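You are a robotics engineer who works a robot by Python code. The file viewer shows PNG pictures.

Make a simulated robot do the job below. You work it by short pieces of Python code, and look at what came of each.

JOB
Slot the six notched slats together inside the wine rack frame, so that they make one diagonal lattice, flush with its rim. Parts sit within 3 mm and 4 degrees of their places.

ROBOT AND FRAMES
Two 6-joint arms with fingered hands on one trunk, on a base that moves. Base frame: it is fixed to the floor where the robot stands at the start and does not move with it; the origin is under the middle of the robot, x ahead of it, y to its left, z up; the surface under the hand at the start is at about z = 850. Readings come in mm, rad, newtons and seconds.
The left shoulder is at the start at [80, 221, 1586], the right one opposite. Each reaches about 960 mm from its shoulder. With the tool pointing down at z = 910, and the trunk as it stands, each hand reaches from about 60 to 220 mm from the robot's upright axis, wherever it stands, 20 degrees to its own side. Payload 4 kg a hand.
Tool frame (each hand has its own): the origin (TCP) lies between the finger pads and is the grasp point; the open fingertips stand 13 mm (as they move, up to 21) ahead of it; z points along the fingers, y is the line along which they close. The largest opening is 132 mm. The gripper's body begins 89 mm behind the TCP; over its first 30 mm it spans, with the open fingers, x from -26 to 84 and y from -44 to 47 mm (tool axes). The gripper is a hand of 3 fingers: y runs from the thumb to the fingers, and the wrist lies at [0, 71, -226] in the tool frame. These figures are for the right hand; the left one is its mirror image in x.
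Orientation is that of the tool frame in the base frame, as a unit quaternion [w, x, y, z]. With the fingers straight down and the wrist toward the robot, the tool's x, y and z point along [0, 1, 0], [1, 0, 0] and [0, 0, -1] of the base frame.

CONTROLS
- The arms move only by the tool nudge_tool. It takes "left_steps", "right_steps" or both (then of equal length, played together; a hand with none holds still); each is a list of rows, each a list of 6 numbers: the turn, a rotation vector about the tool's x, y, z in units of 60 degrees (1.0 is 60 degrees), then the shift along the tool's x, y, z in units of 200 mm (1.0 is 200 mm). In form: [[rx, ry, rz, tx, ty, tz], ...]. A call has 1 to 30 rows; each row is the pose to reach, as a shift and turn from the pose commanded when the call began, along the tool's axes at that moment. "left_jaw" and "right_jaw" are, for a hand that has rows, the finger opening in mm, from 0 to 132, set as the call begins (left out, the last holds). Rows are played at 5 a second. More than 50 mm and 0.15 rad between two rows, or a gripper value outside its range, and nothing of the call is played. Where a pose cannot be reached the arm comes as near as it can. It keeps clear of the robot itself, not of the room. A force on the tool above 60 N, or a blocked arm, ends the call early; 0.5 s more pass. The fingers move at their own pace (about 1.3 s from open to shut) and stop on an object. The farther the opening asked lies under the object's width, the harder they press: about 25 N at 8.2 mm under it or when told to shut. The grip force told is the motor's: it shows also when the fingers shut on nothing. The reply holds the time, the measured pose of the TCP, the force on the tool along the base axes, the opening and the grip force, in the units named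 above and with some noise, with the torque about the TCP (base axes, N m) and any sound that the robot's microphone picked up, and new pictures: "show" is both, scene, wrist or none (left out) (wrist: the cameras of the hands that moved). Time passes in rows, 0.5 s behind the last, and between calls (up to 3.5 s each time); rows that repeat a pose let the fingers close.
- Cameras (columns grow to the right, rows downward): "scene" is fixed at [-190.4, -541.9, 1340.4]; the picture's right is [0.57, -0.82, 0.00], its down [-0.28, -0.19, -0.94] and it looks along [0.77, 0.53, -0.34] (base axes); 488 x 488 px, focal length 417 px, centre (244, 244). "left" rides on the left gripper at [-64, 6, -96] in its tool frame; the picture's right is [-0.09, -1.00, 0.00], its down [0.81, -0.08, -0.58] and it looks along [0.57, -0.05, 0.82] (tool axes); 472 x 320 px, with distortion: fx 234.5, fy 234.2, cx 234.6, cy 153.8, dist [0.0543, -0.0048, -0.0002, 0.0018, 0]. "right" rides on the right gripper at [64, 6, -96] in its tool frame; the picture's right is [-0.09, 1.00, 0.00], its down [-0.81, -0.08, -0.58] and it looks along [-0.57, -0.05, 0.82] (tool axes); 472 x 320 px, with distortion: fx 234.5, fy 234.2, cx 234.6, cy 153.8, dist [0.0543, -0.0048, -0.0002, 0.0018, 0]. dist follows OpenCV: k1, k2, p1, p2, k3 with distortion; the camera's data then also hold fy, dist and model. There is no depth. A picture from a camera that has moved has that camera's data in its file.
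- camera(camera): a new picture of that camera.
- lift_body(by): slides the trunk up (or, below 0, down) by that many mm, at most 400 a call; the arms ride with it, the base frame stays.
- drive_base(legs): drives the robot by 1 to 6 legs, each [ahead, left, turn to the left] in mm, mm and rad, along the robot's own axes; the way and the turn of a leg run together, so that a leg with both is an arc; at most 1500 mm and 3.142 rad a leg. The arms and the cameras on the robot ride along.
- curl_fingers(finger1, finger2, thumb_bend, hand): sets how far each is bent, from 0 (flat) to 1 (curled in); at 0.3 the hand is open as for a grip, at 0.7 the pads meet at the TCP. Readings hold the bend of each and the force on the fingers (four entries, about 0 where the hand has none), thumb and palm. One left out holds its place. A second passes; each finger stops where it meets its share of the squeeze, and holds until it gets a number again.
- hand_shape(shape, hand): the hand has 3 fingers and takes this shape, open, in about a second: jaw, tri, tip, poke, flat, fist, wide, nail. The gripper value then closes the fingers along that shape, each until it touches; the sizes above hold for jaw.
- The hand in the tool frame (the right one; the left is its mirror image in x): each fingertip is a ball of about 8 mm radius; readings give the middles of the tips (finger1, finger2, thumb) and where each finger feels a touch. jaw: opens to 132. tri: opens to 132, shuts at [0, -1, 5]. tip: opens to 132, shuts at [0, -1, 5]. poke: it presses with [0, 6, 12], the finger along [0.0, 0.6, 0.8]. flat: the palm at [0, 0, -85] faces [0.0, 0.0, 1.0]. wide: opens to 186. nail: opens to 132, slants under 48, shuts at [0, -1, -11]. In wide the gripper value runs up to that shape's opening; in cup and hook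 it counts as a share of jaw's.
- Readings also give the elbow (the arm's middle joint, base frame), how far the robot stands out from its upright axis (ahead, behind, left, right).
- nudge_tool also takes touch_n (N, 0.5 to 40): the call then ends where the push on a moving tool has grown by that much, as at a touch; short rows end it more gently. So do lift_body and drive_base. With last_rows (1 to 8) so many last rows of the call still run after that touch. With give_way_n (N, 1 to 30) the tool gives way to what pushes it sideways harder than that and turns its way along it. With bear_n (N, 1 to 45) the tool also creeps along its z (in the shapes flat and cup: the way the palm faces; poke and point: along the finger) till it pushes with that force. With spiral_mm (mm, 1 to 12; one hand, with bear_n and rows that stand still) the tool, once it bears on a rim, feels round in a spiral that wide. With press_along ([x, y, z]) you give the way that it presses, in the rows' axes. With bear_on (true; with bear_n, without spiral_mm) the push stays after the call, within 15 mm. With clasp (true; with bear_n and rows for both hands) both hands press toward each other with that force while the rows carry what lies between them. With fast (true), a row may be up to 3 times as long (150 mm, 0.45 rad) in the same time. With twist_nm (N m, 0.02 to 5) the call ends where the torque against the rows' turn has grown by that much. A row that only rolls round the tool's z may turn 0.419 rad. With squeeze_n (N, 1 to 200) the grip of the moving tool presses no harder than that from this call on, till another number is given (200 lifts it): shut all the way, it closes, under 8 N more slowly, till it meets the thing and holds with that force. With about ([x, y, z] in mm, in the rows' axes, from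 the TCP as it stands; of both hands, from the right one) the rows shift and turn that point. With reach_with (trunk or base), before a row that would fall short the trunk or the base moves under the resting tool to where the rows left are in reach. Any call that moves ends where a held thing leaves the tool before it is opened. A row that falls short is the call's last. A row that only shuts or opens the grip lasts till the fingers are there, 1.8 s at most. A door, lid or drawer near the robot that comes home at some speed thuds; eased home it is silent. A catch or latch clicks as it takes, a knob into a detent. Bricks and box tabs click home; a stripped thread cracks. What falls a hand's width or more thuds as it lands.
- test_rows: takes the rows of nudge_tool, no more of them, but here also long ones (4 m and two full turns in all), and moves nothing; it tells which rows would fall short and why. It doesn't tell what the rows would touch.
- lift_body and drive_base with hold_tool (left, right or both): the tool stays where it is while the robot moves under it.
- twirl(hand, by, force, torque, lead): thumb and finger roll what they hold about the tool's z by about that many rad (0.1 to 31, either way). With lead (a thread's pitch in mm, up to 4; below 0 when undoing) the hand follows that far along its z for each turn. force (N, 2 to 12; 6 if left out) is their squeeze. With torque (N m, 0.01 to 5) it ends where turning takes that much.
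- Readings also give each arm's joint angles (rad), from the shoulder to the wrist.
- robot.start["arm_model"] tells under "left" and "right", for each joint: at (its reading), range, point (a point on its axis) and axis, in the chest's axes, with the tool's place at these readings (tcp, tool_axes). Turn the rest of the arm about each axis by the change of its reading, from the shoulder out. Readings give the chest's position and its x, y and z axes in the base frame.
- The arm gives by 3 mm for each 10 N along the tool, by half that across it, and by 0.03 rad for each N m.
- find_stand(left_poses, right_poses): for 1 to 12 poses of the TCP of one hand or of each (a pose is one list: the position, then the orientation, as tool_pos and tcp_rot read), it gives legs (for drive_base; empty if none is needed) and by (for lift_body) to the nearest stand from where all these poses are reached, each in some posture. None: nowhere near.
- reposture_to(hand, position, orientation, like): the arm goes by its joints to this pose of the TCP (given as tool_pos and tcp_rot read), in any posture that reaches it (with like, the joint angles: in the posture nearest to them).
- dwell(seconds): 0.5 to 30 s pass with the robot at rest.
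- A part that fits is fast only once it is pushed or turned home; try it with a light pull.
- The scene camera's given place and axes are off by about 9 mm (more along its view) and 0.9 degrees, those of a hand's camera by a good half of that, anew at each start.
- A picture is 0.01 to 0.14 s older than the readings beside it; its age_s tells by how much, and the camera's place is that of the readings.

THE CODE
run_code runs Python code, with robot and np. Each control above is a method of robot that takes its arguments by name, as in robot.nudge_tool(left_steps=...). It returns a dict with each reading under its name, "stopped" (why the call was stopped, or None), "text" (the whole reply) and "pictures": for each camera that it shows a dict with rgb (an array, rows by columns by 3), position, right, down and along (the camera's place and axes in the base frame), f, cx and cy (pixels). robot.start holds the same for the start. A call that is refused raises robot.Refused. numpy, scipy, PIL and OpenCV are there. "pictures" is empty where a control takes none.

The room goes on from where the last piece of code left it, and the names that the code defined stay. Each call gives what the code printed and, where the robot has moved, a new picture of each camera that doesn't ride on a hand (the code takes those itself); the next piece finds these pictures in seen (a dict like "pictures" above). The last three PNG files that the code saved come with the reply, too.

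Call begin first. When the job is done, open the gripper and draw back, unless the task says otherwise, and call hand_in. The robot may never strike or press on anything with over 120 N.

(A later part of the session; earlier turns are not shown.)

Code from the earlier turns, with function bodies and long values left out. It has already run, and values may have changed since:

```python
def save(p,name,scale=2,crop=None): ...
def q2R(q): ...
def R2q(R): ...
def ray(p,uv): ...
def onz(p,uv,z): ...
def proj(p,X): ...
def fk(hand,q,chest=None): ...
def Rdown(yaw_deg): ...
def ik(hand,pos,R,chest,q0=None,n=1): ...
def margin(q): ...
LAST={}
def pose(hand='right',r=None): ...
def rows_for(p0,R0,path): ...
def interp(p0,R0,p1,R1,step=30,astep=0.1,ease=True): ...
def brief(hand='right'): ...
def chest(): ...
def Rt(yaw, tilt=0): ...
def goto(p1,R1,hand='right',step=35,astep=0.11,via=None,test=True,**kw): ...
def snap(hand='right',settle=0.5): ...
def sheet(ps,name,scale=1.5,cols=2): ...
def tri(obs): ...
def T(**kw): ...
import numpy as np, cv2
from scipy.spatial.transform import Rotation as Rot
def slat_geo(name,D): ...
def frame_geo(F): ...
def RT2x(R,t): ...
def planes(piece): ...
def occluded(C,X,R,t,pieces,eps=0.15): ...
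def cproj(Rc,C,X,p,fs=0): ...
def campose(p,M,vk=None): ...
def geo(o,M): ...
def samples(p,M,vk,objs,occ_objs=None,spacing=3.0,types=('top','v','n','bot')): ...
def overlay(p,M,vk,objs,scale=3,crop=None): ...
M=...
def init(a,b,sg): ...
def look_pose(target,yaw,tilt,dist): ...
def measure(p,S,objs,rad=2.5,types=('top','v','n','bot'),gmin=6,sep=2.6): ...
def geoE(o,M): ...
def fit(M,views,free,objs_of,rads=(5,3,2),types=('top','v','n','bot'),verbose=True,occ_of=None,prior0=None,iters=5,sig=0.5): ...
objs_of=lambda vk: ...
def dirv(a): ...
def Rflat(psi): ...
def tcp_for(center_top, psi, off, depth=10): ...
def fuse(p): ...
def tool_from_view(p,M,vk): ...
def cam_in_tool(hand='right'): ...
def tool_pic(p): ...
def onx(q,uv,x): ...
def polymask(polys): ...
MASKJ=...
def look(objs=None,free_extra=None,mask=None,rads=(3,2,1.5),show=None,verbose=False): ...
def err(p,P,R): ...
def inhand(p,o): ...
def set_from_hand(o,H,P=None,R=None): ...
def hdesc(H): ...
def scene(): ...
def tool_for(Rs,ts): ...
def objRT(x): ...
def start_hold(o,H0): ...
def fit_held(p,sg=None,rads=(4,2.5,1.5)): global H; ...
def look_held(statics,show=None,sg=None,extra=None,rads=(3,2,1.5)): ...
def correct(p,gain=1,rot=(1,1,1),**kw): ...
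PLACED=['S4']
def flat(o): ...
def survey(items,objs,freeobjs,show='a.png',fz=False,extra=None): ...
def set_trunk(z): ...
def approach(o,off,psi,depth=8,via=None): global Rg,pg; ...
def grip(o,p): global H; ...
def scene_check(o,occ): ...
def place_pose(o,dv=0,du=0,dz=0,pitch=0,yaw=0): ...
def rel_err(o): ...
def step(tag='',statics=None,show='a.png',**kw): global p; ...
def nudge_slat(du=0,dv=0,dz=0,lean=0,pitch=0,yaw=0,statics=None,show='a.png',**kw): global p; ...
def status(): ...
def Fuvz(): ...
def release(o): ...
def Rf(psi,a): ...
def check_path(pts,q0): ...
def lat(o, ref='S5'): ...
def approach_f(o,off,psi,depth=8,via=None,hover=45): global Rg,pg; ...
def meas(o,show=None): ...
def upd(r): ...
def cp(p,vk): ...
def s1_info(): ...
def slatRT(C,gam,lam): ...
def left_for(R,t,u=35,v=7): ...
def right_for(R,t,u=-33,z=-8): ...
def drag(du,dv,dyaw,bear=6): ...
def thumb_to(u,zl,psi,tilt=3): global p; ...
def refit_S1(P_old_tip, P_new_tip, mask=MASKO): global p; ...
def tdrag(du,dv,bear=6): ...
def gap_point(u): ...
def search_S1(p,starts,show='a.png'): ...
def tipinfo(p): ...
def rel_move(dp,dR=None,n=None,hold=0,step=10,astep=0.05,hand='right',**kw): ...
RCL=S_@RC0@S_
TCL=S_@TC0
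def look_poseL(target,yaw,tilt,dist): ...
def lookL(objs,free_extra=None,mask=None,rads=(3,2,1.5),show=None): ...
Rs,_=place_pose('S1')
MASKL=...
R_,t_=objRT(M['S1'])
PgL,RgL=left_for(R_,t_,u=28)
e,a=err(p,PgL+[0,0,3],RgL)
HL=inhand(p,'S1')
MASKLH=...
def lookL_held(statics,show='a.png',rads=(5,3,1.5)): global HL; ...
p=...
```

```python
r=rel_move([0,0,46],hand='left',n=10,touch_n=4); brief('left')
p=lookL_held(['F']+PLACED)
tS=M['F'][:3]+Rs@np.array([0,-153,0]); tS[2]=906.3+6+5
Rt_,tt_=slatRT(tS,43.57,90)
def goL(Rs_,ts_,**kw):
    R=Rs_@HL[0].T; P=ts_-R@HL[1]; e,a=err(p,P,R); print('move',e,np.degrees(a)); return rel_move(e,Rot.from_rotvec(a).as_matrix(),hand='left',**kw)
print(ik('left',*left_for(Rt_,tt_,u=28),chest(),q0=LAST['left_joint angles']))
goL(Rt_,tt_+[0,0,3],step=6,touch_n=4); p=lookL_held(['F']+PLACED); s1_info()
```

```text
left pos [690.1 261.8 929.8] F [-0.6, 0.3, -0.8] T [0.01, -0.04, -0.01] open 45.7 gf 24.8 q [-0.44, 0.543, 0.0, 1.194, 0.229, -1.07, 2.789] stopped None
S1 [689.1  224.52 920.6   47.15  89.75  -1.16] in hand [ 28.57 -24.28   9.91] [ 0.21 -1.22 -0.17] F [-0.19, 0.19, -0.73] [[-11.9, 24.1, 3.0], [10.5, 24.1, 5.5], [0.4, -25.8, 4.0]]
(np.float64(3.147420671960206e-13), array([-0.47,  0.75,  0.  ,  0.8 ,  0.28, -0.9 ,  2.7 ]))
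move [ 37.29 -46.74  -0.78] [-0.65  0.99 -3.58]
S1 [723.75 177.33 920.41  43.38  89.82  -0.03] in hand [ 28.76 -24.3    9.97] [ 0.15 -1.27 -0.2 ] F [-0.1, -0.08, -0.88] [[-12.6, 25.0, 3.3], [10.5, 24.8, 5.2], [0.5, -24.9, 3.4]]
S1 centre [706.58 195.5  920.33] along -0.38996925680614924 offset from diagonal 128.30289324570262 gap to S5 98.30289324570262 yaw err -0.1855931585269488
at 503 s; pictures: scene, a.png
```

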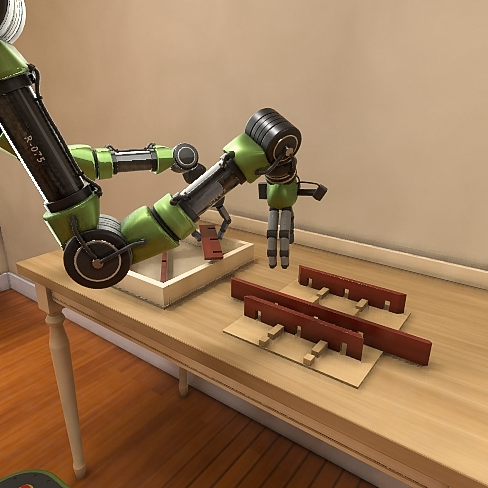

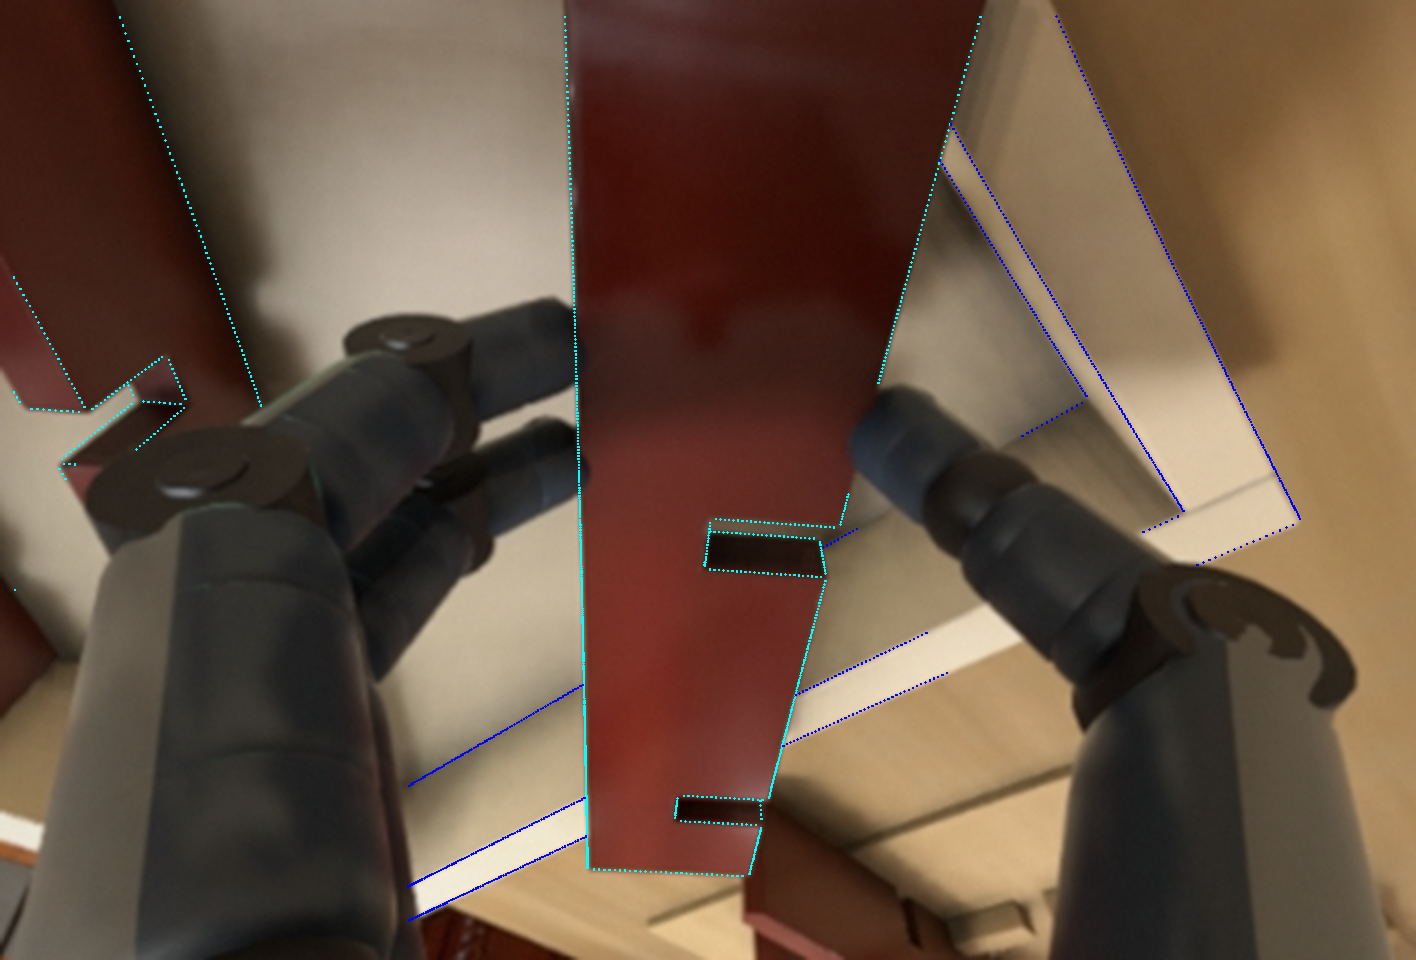

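```python
r=rel_move([0,0,-10],hand='left',n=10,touch_n=1.8); brief('left')
p=lookL_held(['F']+PLACED)
if M['S1'][2]<913.5:
    r=upd(robot.nudge_tool(left_steps=[[0]*6]*4,left_jaw=57)); brief('left')
    p=lookL(['F','S1']+PLACED,mask=MASKL,free_extra={'S1':[2,2,1,1,1,1]}); print(M['S1'])
    R_,t_=objRT(M['S1']); PgL,RgL=left_for(R_,t_,u=28,v=4.3); e,a=err(p,PgL,RgL); print(e,np.degrees(a))
    r=rel_move(e,Rot.from_rotvec(a*.7).as_matrix(),hand='left',n=5,touch_n=2); brief('left')
    p=lookL(['F','S1']+PLACED,mask=MASKL,show='a.png'); HL=inhand(p,'S1'); print(HL[1])
```

```text
left pos [728.4 214.2 921.7] F [0.3, 0.5, 1.1] T [0.0, 0.0, 0.01] open 45.7 gf 25.1 q [-0.468, 0.757, 0.0, 0.794, 0.305, -0.906, 2.69] stopped None
S1 [723.89 178.09 912.77  43.48  89.4    0.14] in hand [ 28.61 -24.34   9.53] [ 0.41 -1.1  -0.22] F [1.6, 0.14, 2.16] [[-11.8, 24.8, 4.0], [11.0, 25.0, 5.8], [-0.5, -25.0, 3.7]]
left pos [728.4 215.3 919.8] F [0.1, -0.1, -0.6] T [0.01, -0.02, 0.0] open 56.2 gf 0.0 q [-0.468, 0.761, 0.0, 0.782, 0.307, -0.899, 2.686] stopped None
[723.86 178.1  912.71  43.43  89.52   0.15]
[-1.67 -0.03 -2.95] [ 0.51 -1.06  0.23]
left pos [726.  214.6 916.3] F [1.0, 0.3, 0.3] T [-0.01, 0.01, 0.04] open 56.2 gf 0.1 q [-0.475, 0.747, 0.0, 0.798, 0.286, -0.892, 2.693] stopped None
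[ 27.53 -25.58   4.08]
at 511 s; pictures: scene, a.png
```

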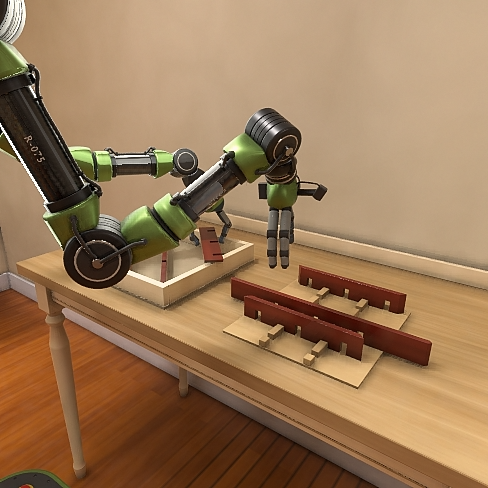

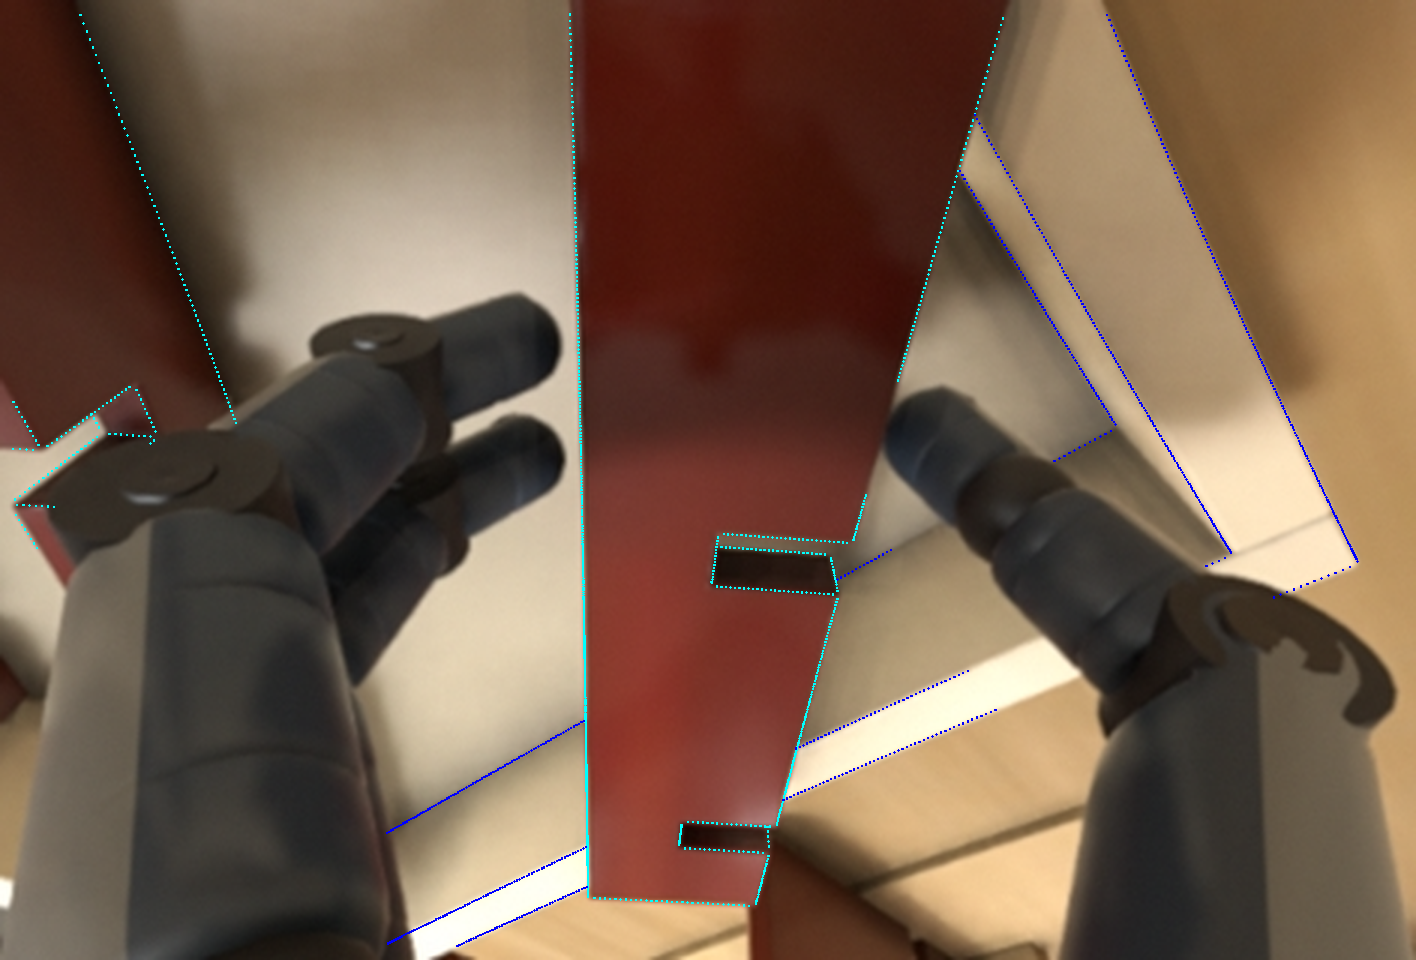

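```python
r=upd(robot.nudge_tool(left_steps=[[0]*6]*5,left_jaw=0)); brief('left')
rel_move([0,0,10],hand='left',n=4); p=lookL_held(['F']+PLACED)
rel_move([0,0,40],hand='left',n=6); set_trunk(1540); p=lookL_held(['F']+PLACED); brief('left'); brief()
def check_pathH(hand,pts,q0):
    out=[]; q=q0; Q=[]
    for (a,A),(b,B) in zip(pts[:-1],pts[1:]):
        for P,R in interp(np.array(a,float),A,b,B,40,0.15,ease=False):
            e,q=ik(hand,P,R,chest(),q0=q); out.append(-round(e,1) if e>1 else round(margin(q),2)); Q.append(q)
    return np.array(out),np.array(Q)
def Ltool(C,g,l):
    R,t=slatRT(C,g,l); Rr=R@HL[0].T; return t-Rr@HL[1],Rr
viaL=[Ltool((610,280,1070),5,85)]; endL=Ltool((560,340,1065),5,30)
o,Q=check_pathH('left',[pose('left')]+viaL+[endL],LAST['left_joint angles']); print(o,Q[::2])
```

```text
left pos [726.  214.7 916.2] F [-0.4, 0.0, -0.1] T [0.01, 0.01, 0.0] open 46.3 gf 25.5 q [-0.475, 0.747, 0.0, 0.798, 0.286, -0.894, 2.695] stopped None
S1 [722.66 179.08 923.63  43.64  88.09  -0.81] in hand [ 27.43 -23.75   3.09] [ 1.83 -1.08 -0.42] F [0.17, -0.36, -0.84] [[-11.7, 26.3, 4.8], [10.8, 25.6, 4.7], [0.3, -23.7, 2.5]]
S1 [ 723.6   178.74 1062.31   43.54   88.73   -1.05] in hand [ 27.19 -24.43   3.4 ] [ 1.23 -1.28 -0.33] F [-0.33, 0.08, -0.88] [[-12.1, 24.6, 4.0], [10.8, 24.5, 5.0], [0.0, -25.6, 3.1]]
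left pos [ 727.8  214.7 1065.2] F [0.7, 0.2, -1.1] T [0.03, 0.0, 0.04] open 46.2 gf 25.6 q [-0.476, 0.733, 0.0, 0.974, 0.257, -1.049, 2.747] stopped None
right pos [ 520.8 -149.9 1133.3] F [-0.4, -0.5, -0.5] T [0.01, 0.01, -0.02] open 120.3 gf 0.0 q [0.688, 0.237, 0.0, 1.993, 0.55, -1.733, 2.307] stopped None
[0.42 0.56 0.66 0.55 0.44 0.47 0.5  0.51 0.51 0.5  0.46 0.41] [[-0.44  0.66  0.    1.09  0.37 -1.14  2.58]
 [-0.37  0.54  0.    1.3   0.56 -1.35  2.31]
 [-0.3   0.46  0.    1.44  0.71 -1.57  2.08]
 [-0.18  0.34  0.    1.5   1.   -1.51  1.95]
 [-0.06  0.26  0.    1.47  1.3  -1.49  1.77]
 [ 0.04  0.21  0.    1.34  1.59 -1.55  1.56]]
at 519 s; pictures: scene, a.png
```

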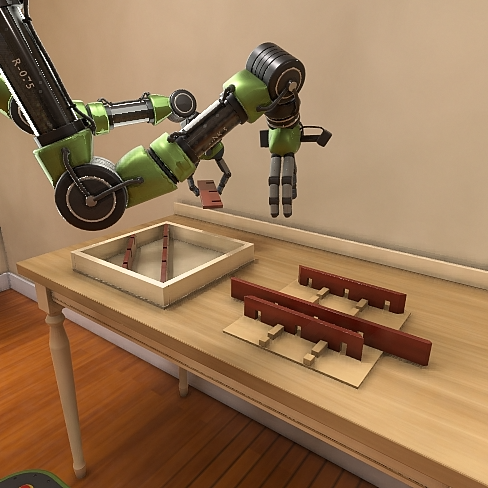

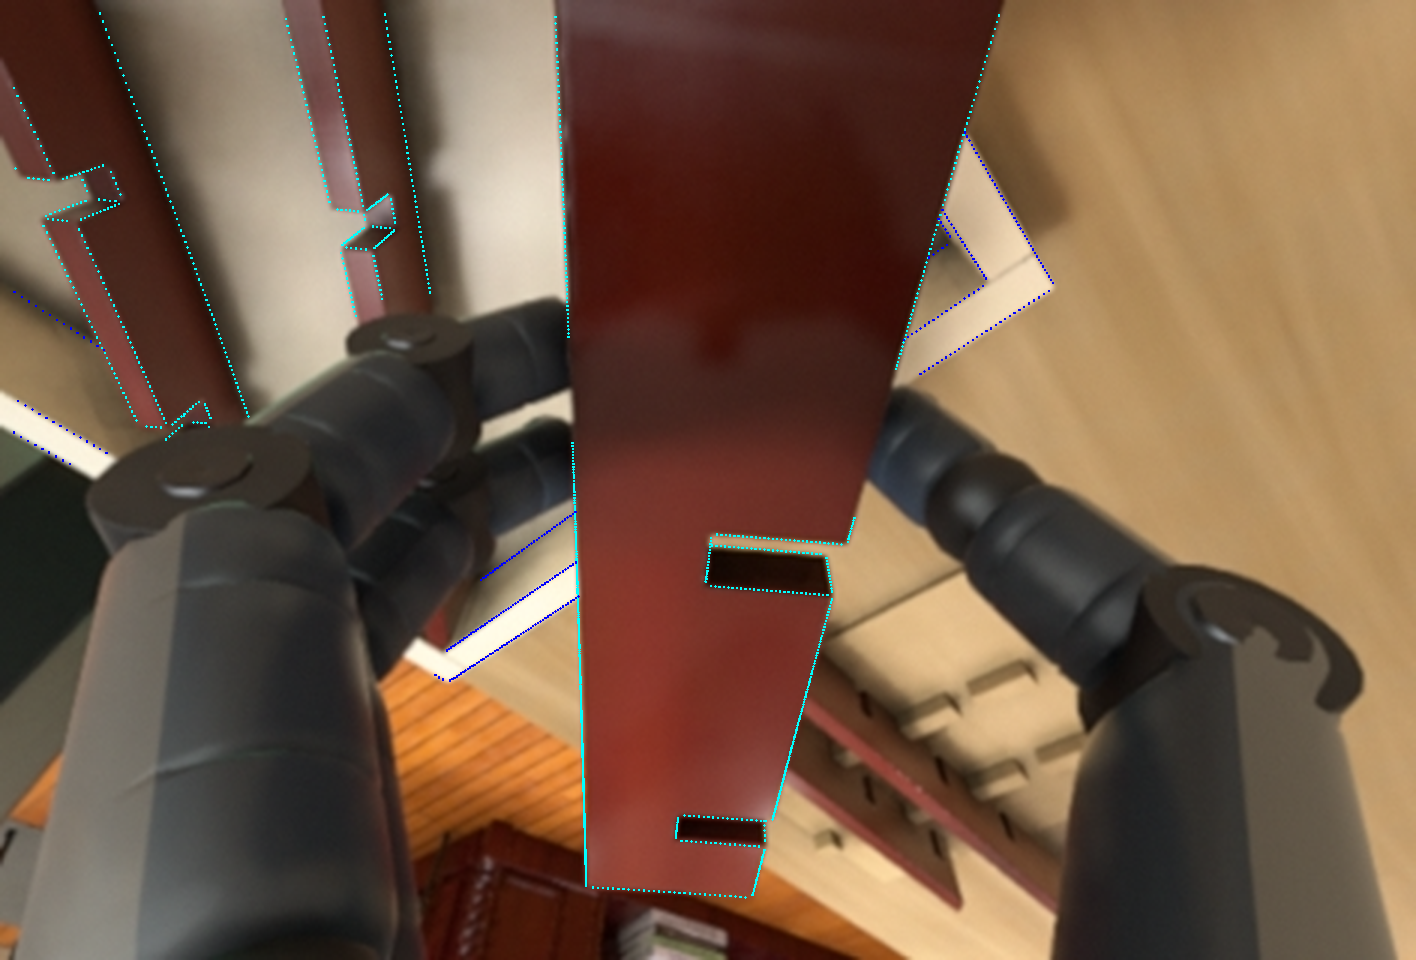

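```python
goto(*endL,via=viaL,hand='left',step=20,astep=0.07); brief('left')
p=lookL_held(['F']+PLACED,show='b.png')
R_,t_=objRT(M['S1']); Ph,Rh=right_for(R_,t_,u=-30,z=80)
viaR=[(np.array([540,50,1180.]),Rt(245,0))]
o,Q=check_pathH('right',[pose()]+viaR+[(Ph,Rh),right_for(R_,t_,u=-30)],LAST['right_joint angles']); print(Ph,o)
if o.min()>0.1:
    goto(Ph,Rh,via=viaR,step=20,astep=0.07,right_jaw=26); brief()
    p=look(objs=['F','S1']+PLACED,show='a.png'); print(M['v_'+p['vk']])
```

```text
left pos [ 583.1  356.7 1044.5] F [0.0, -0.5, -0.6] T [0.01, -0.03, -0.03] open 46.2 gf 25.3 q [0.073, 0.199, 0.0, 1.264, 1.726, -1.592, 1.471] stopped None
S1 [ 558.61  340.68 1063.93    5.14   30.11    0.17] in hand [ 26.26 -24.4    2.93] [ 1.1  -1.16 -0.29] F [0.09, -0.28, -1.31] [[-12.3, 25.0, 4.0], [10.9, 24.8, 4.4], [0.1, -24.9, 2.9]]
[ 532.53  298.04 1133.22] [  0.21   0.15   0.08   0.03  -5.5  -15.4   -7.7    0.01   0.05   0.1    0.15   0.19   0.24   0.29   0.34   0.4 ]
at 527 s; pictures: scene, b.png
```

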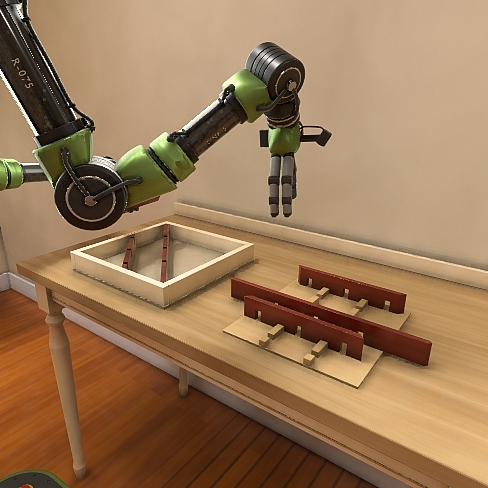

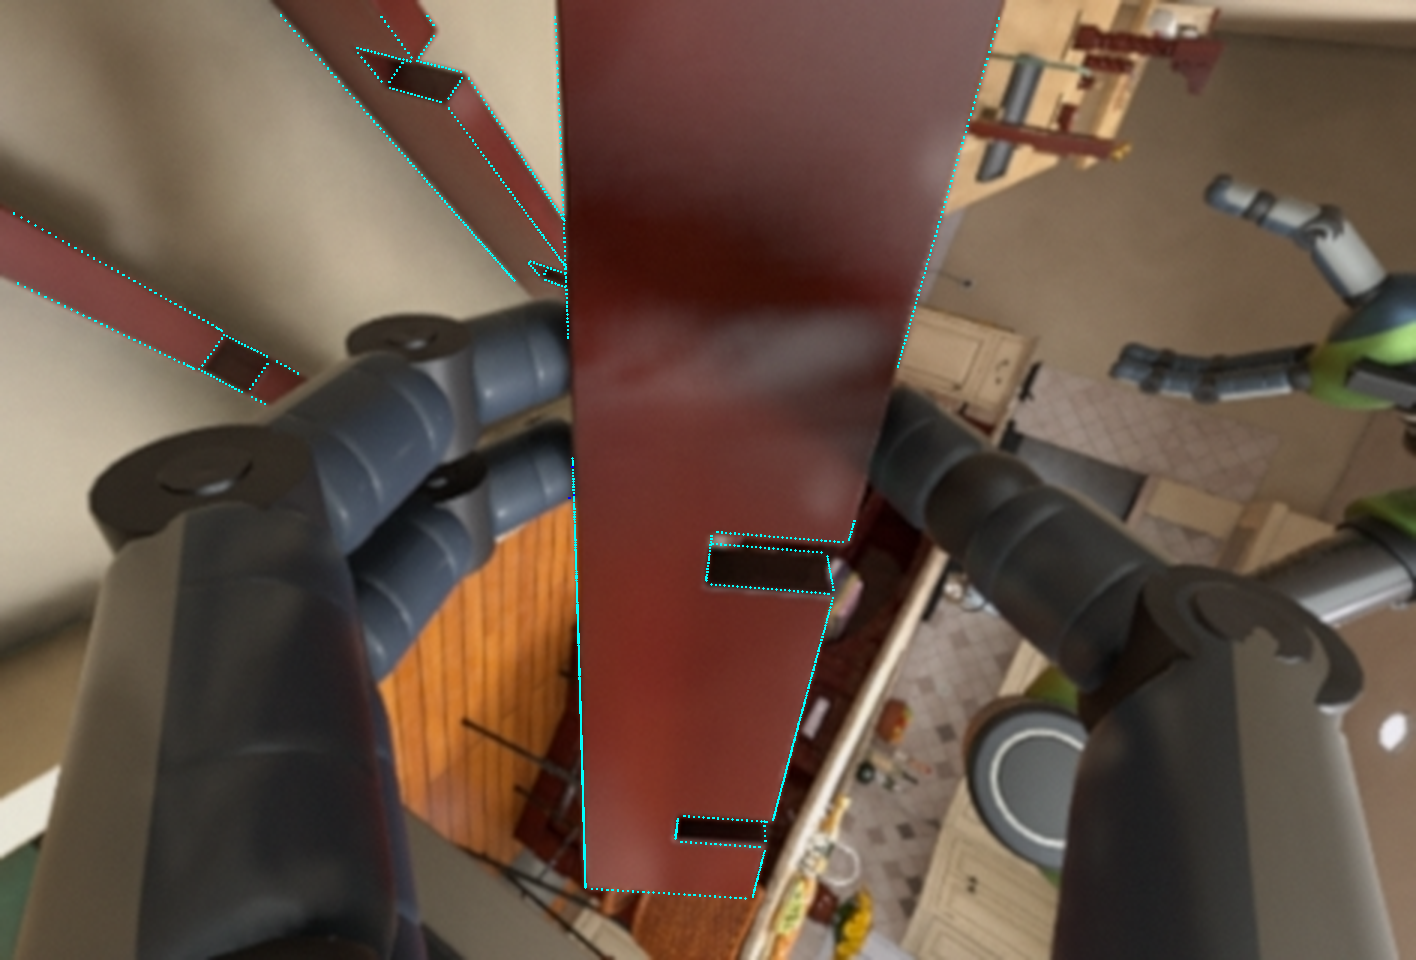

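```python
viaR=[(np.array([600,60,1130.]),Rt(225,10)),(np.array([560,230,1140.]),Rdown(255)@Rot.from_euler('x',25,degrees=True).as_matrix()@Rot.from_euler('y',8,degrees=True).as_matrix())]
o,Q=check_pathH('right',[pose()]+viaR+[(Ph,Rh),right_for(R_,t_,u=-30)],LAST['right_joint angles']); print(Ph,o)
if o.min()>0.1:
    goto(Ph,Rh,via=viaR,step=20,astep=0.07,right_jaw=26); brief()
    p=look(objs=['F','S1']+PLACED,show='a.png'); print(M['v_'+p['vk']])
```

```text
[ 532.53  298.04 1133.22] [0.26 0.24 0.23 0.23 0.24 0.26 0.22 0.19 0.18 0.18 0.2  0.26 0.3  0.24 0.29 0.34 0.4 ]
right pos [ 532.6  298.7 1133.4] F [-0.2, -0.2, -0.5] T [0.04, -0.01, -0.02] open 25.0 gf 0.0 q [-0.03, 0.168, 0.0, 1.868, 1.279, -1.766, 1.993] stopped None
[ 0.37  0.56 -0.13 -2.34  1.3  -2.61]
at 535 s; pictures: scene, a.png
```

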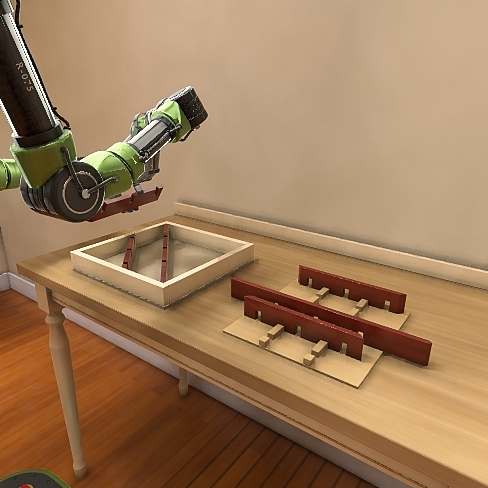

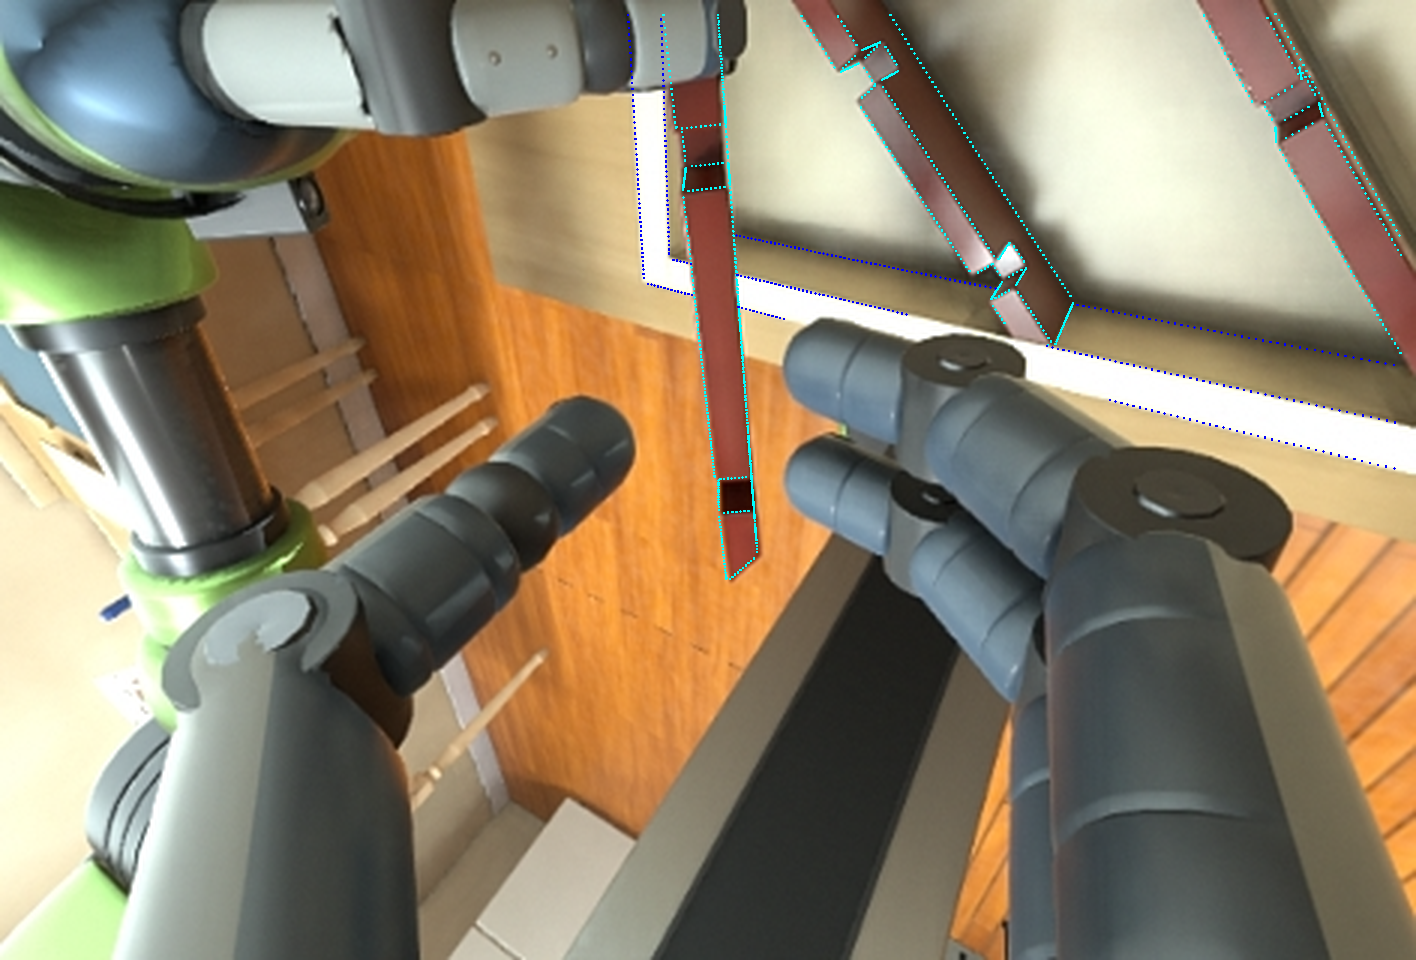

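```python
MASKX=MASKJ|polymask([[(0,0),(275,0),(275,72),(200,72),(110,120),(100,210),(0,240)]])
for z,g in ((25,1),(-8,1),(-8,0.6)):
    R_,t_=objRT(M['S1']); Pg,Rg=right_for(R_,t_,u=-30,z=z); Pg=Pg-Rg[:,1]*0.3
    e,a=err(p,Pg,Rg); print(e,a*1000)
    r=rel_move(e*g,Rot.from_rotvec(a*.6).as_matrix(),step=8,touch_n=2)
    p=look(objs=['F','S1']+PLACED,mask=MASKX,free_extra={'S1':[1,1,1,.3,.3,.3]},show='a.png')
    if r['stopped']: print(r['stopped']); break
print(hdesc(inhand(p,'S1'))); brief(); brief('left')
```

```text
[ -3.41  26.03 -47.22] [-0.22  5.06  8.61]
[ -0.9   16.94 -27.39] [ 2.54 -4.93  8.84]
[ 0.24 -0.27  0.62] [  7.74 -14.81  -2.9 ]
[30.17 -0.13 -9.58  0.57  0.45 -0.52]
right pos [ 527.4  341.9 1058.4] F [0.1, 0.1, -0.5] T [-0.02, 0.0, 0.01] open 25.0 gf 0.2 q [-0.129, 0.119, 0.0, 1.703, 1.23, -1.616, 1.812] stopped None
left pos [ 583.8  357.7 1045.4] F [0.0, 0.5, -0.7] T [0.03, -0.03, 0.0] open 46.1 gf 25.2 q [0.073, 0.197, 0.0, 1.265, 1.724, -1.592, 1.473] stopped None
at 542 s; pictures: scene, a.png
```

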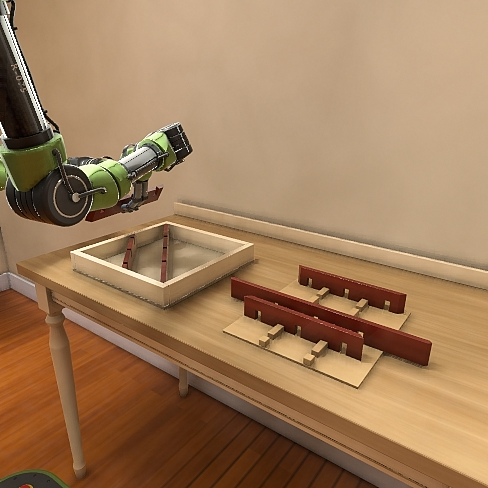

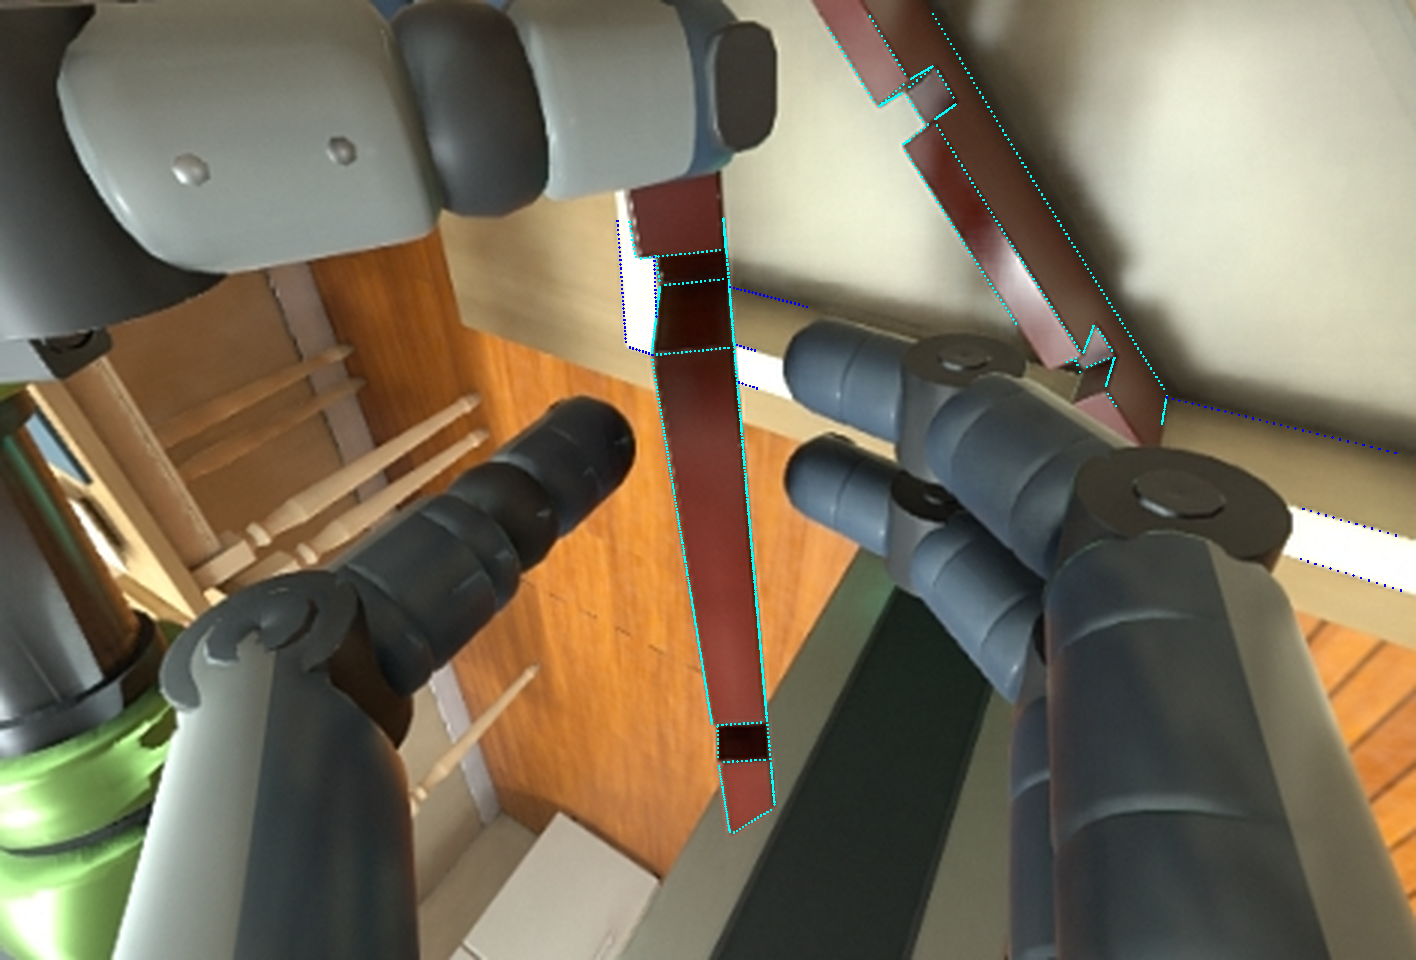

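```python
grip('S1',p)
if LAST['right_opening']<13 and min(LAST['right_finger forces'][0],LAST['right_finger forces'][1],LAST['right_finger forces'][4])>6:
    upd(robot.nudge_tool(left_steps=[[0]*6]*4,left_jaw=62)); brief('left'); brief()
    PL_,RL_=pose('left'); rel_move(-RL_[:,2]*70,hand='left',n=10,touch_n=3); brief('left')
    p=look_held(['F']+PLACED,show='a.png'); print(LAST['right_mean force'])
```

```text
before [  0.     0.01   3.5   -0.52   0.57   0.45 -30.27   0.   -12.84   0.  ]
right pos [ 527.5  342.1 1058.2] F [0.4, 0.1, 0.2] T [-0.04, -0.03, 0.04] open 7.7 gf 24.5 q [-0.129, 0.119, 0.0, 1.702, 1.229, -1.616, 1.812] stopped None
[[11.7, 4.7, 4.7], [-12.3, 4.9, 5.2], [0.4, -7.3, 3.4]] [11.7, 12.1, 0.1, 0.0, 23.8, 0.0]
left pos [ 583.8  357.7 1045.6] F [-0.7, -0.2, 0.5] T [-0.01, 0.0, 0.01] open 60.7 gf 0.0 q [0.073, 0.197, 0.0, 1.267, 1.726, -1.592, 1.473] stopped None
right pos [ 527.4  342.  1058.2] F [-0.3, 0.0, -0.2] T [0.0, 0.1, -0.02] open 8.1 gf 24.9 q [-0.129, 0.119, 0.0, 1.702, 1.23, -1.616, 1.812] stopped None
left pos [ 579.3  417.4 1080. ] F [0.3, -0.6, 0.0] T [0.0, -0.01, -0.02] open 60.7 gf 0.0 q [0.206, 0.192, 0.0, 1.379, 1.728, -1.707, 1.602] stopped None
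t=549 held [-0.42  0.33  3.44  0.42 -0.22 -1.  ] t,w [11.67 13.15] res 0.13 dv [ 0.6  -0.76 -0.69 -1.03 -1.18  0.11]
[0.02, -0.01, 0.23]
at 549 s; pictures: scene, a.png
```

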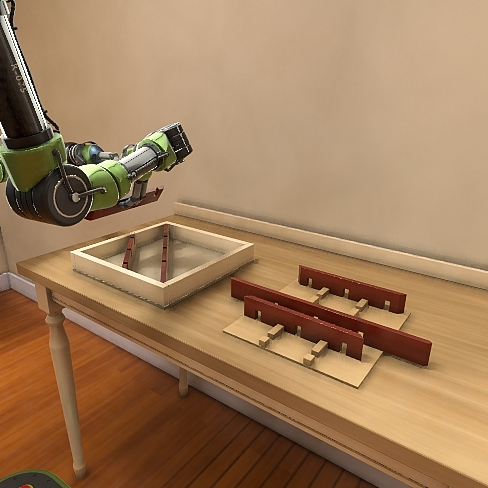

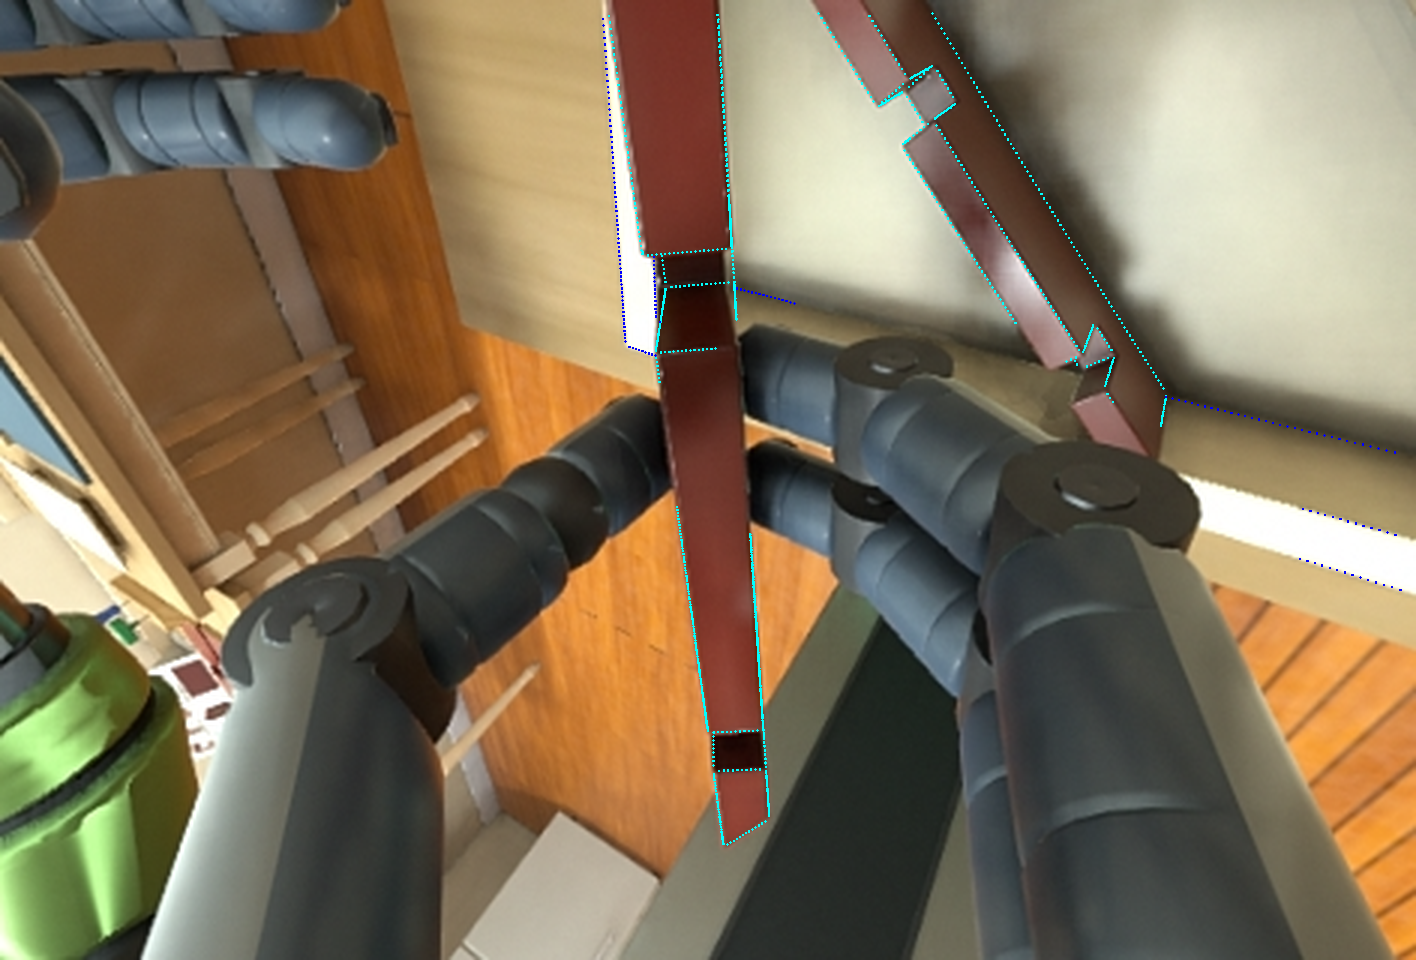

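```python
def observer(Cpos,target,q0=None,rolls=range(0,360,20),verbose=True):
    Cpos=np.array(Cpos,float); z=np.array(target,float)-Cpos; z/=np.linalg.norm(z); x=np.cross(z,[0,0,1]); x/=np.linalg.norm(x); y=np.cross(z,x)
    out=[]
    for ro in rolls:
        Rc=np.stack([x,y,z],1)@Rot.from_euler('z',ro,degrees=True).as_matrix(); R=Rc@RCL.T; P=Cpos-R@TCL
        e,q=ik('left',P,R,chest(),q0=q0 or LAST['left_joint angles'])
        tips=[P+R@np.array([0,s*112,-5]) for s in(-1,1)]; w=P+R@np.array([0,71,-226])
        if e<1:
            out.append((ro,margin(q),P,R,q))
            if verbose: print(ro,round(margin(q),2),P,'tips',tips[0],tips[1],'wrist',w,q)
    return out
PL_,RL_=pose('left'); goto(PL_+[30,130,50],RL_,hand='left',step=20)
o=observer((720,520,1090),(630,280,906))
```

```text
180 0.22 [ 688.12  434.07 1020.14] tips [ 789.67  387.29 1028.34] [ 587.71  483.94 1021.38] wrist [ 650.1   534.37 1231.35] [-0.04  0.42  0.    1.32  0.57 -1.18  2.78]
200 0.64 [ 689.09  433.51 1020.39] tips [ 773.03  370.01 1059.01] [604.54 500.98 990.93] wrist [ 621.67  564.6  1205.82] [ 0.02  0.33  0.    1.37  0.88 -1.11  2.37]
220 0.84 [ 689.84  432.82 1020.93] tips [ 745.96  360.09 1085.19] [631.67 510.67 965.02] wrist [ 607.62  596.19 1171.49] [ 0.09  0.3   0.    1.33  1.22 -1.17  1.9 ]
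240 0.66 [ 690.25  432.07 1021.7 ] tips [ 711.74  358.72 1103.72] [665.84 511.83 946.79] wrist [ 609.66  625.33 1132.49] [ 0.14  0.33  0.    1.17  1.49 -1.34  1.45]
260 0.4 [ 690.3   431.36 1022.61] tips [ 674.49  366.06 1112.36] [702.93 504.33 938.44] wrist [ 627.53  648.5  1093.53] [ 0.18  0.44  0.    0.87  1.64 -1.61  1.02]
at 552 s; pictures: scene
```

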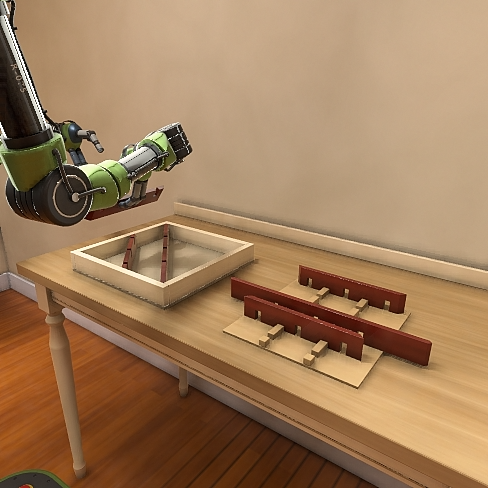

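```python
set_trunk(1560)
Pp,Rp=tool_for(*place_pose('S1',dv=3,dz=75,pitch=0.5)); print(Pp)
via=[(np.array([610,260,1020.]),Rdown(295)@Rot.from_euler('x',10,degrees=True).as_matrix())]
o,Q=check_pathH('right',[pose()]+via+[(Pp,Rp)],LAST['right_joint angles']); print(o)
assert o.min()>0.08
goto(Pp,Rp,via=via,step=15,astep=0.05); brief()
p=look_held(['F']+PLACED); status()
step(dz=62,dv=3,pitch=0.5); step(dz=60,dv=3,pitch=0.5,gain=0.6)
r=upd(robot.lift_body(by=-45,touch_n=3)); brief()
p=look_held(['F']+PLACED,show='a.png'); status()
```

```text
[663.66 198.38 972.23]
[0.29 0.21 0.15 0.11 0.09 0.09 0.13]
right pos [663.9 198.7 972.2] F [-0.3, -0.4, -1.7] T [-0.02, 0.03, 0.01] open 7.9 gf 25.3 q [-0.056, 0.634, 0.0, 0.81, 0.545, -1.887, 0.911] stopped None
t=559 held [-0.17 -0.29  3.45  0.05  0.38 -1.02] t,w [11.68 13.42] res 0.13 dv [ 0.01  0.51 -0.12 -0.22 -0.59  0.23]
   err(u,v,z,lean,pitch,yaw) [ 0.84  5.03 74.61  0.39  0.55  0.36] F_uvz [-0.1   0.04 -0.87] T_uvz [0.01 0.04 0.03]
t=560 held [-0.13 -0.29  3.45  0.05  0.41 -1.03] t,w [11.68 13.44] res 0.12 dv [ 0.67  0.65 -0.22 -0.59 -0.25 -1.75]
   err(u,v,z,lean,pitch,yaw) [-0.01  2.56 62.05 -0.16  0.22  0.38] F_uvz [ 0.37 -0.09 -0.79] T_uvz [ 0.05 -0.01 -0.01]
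t=561 held [-0.16 -0.3   3.44  0.05  0.41 -1.01] t,w [11.68 13.4 ] res 0.12 dv [ 0.42 -0.27  0.1  -1.06 -0.13  0.38]
   err(u,v,z,lean,pitch,yaw) [ 0.61  2.8  60.76 -0.17  0.38 -0.11] F_uvz [-0.05  0.13 -0.97] T_uvz [-0.01  0.02  0.  ]
right pos [663.1 197.9 912.7] F [-0.1, -0.7, -1.4] T [-0.02, 0.03, -0.02] open 7.4 gf 24.8 q [-0.054, 0.649, 0.0, 0.733, 0.531, -1.824, 0.881] stopped None
t=565 held [-0.04 -1.65  3.46  0.46 -2.07 -1.46] t,w [11.71 13.82] res 0.16 dv [ 0.64 -0.23 -0.1  -0.47  0.64 -0.77]
   err(u,v,z,lean,pitch,yaw) [-0.11  2.14 15.83 -2.59  0.81 -0.56] F_uvz [ 0.05  0.17 -0.69] T_uvz [0.02 0.06 0.  ]
at 565 s; pictures: scene, a.png
```

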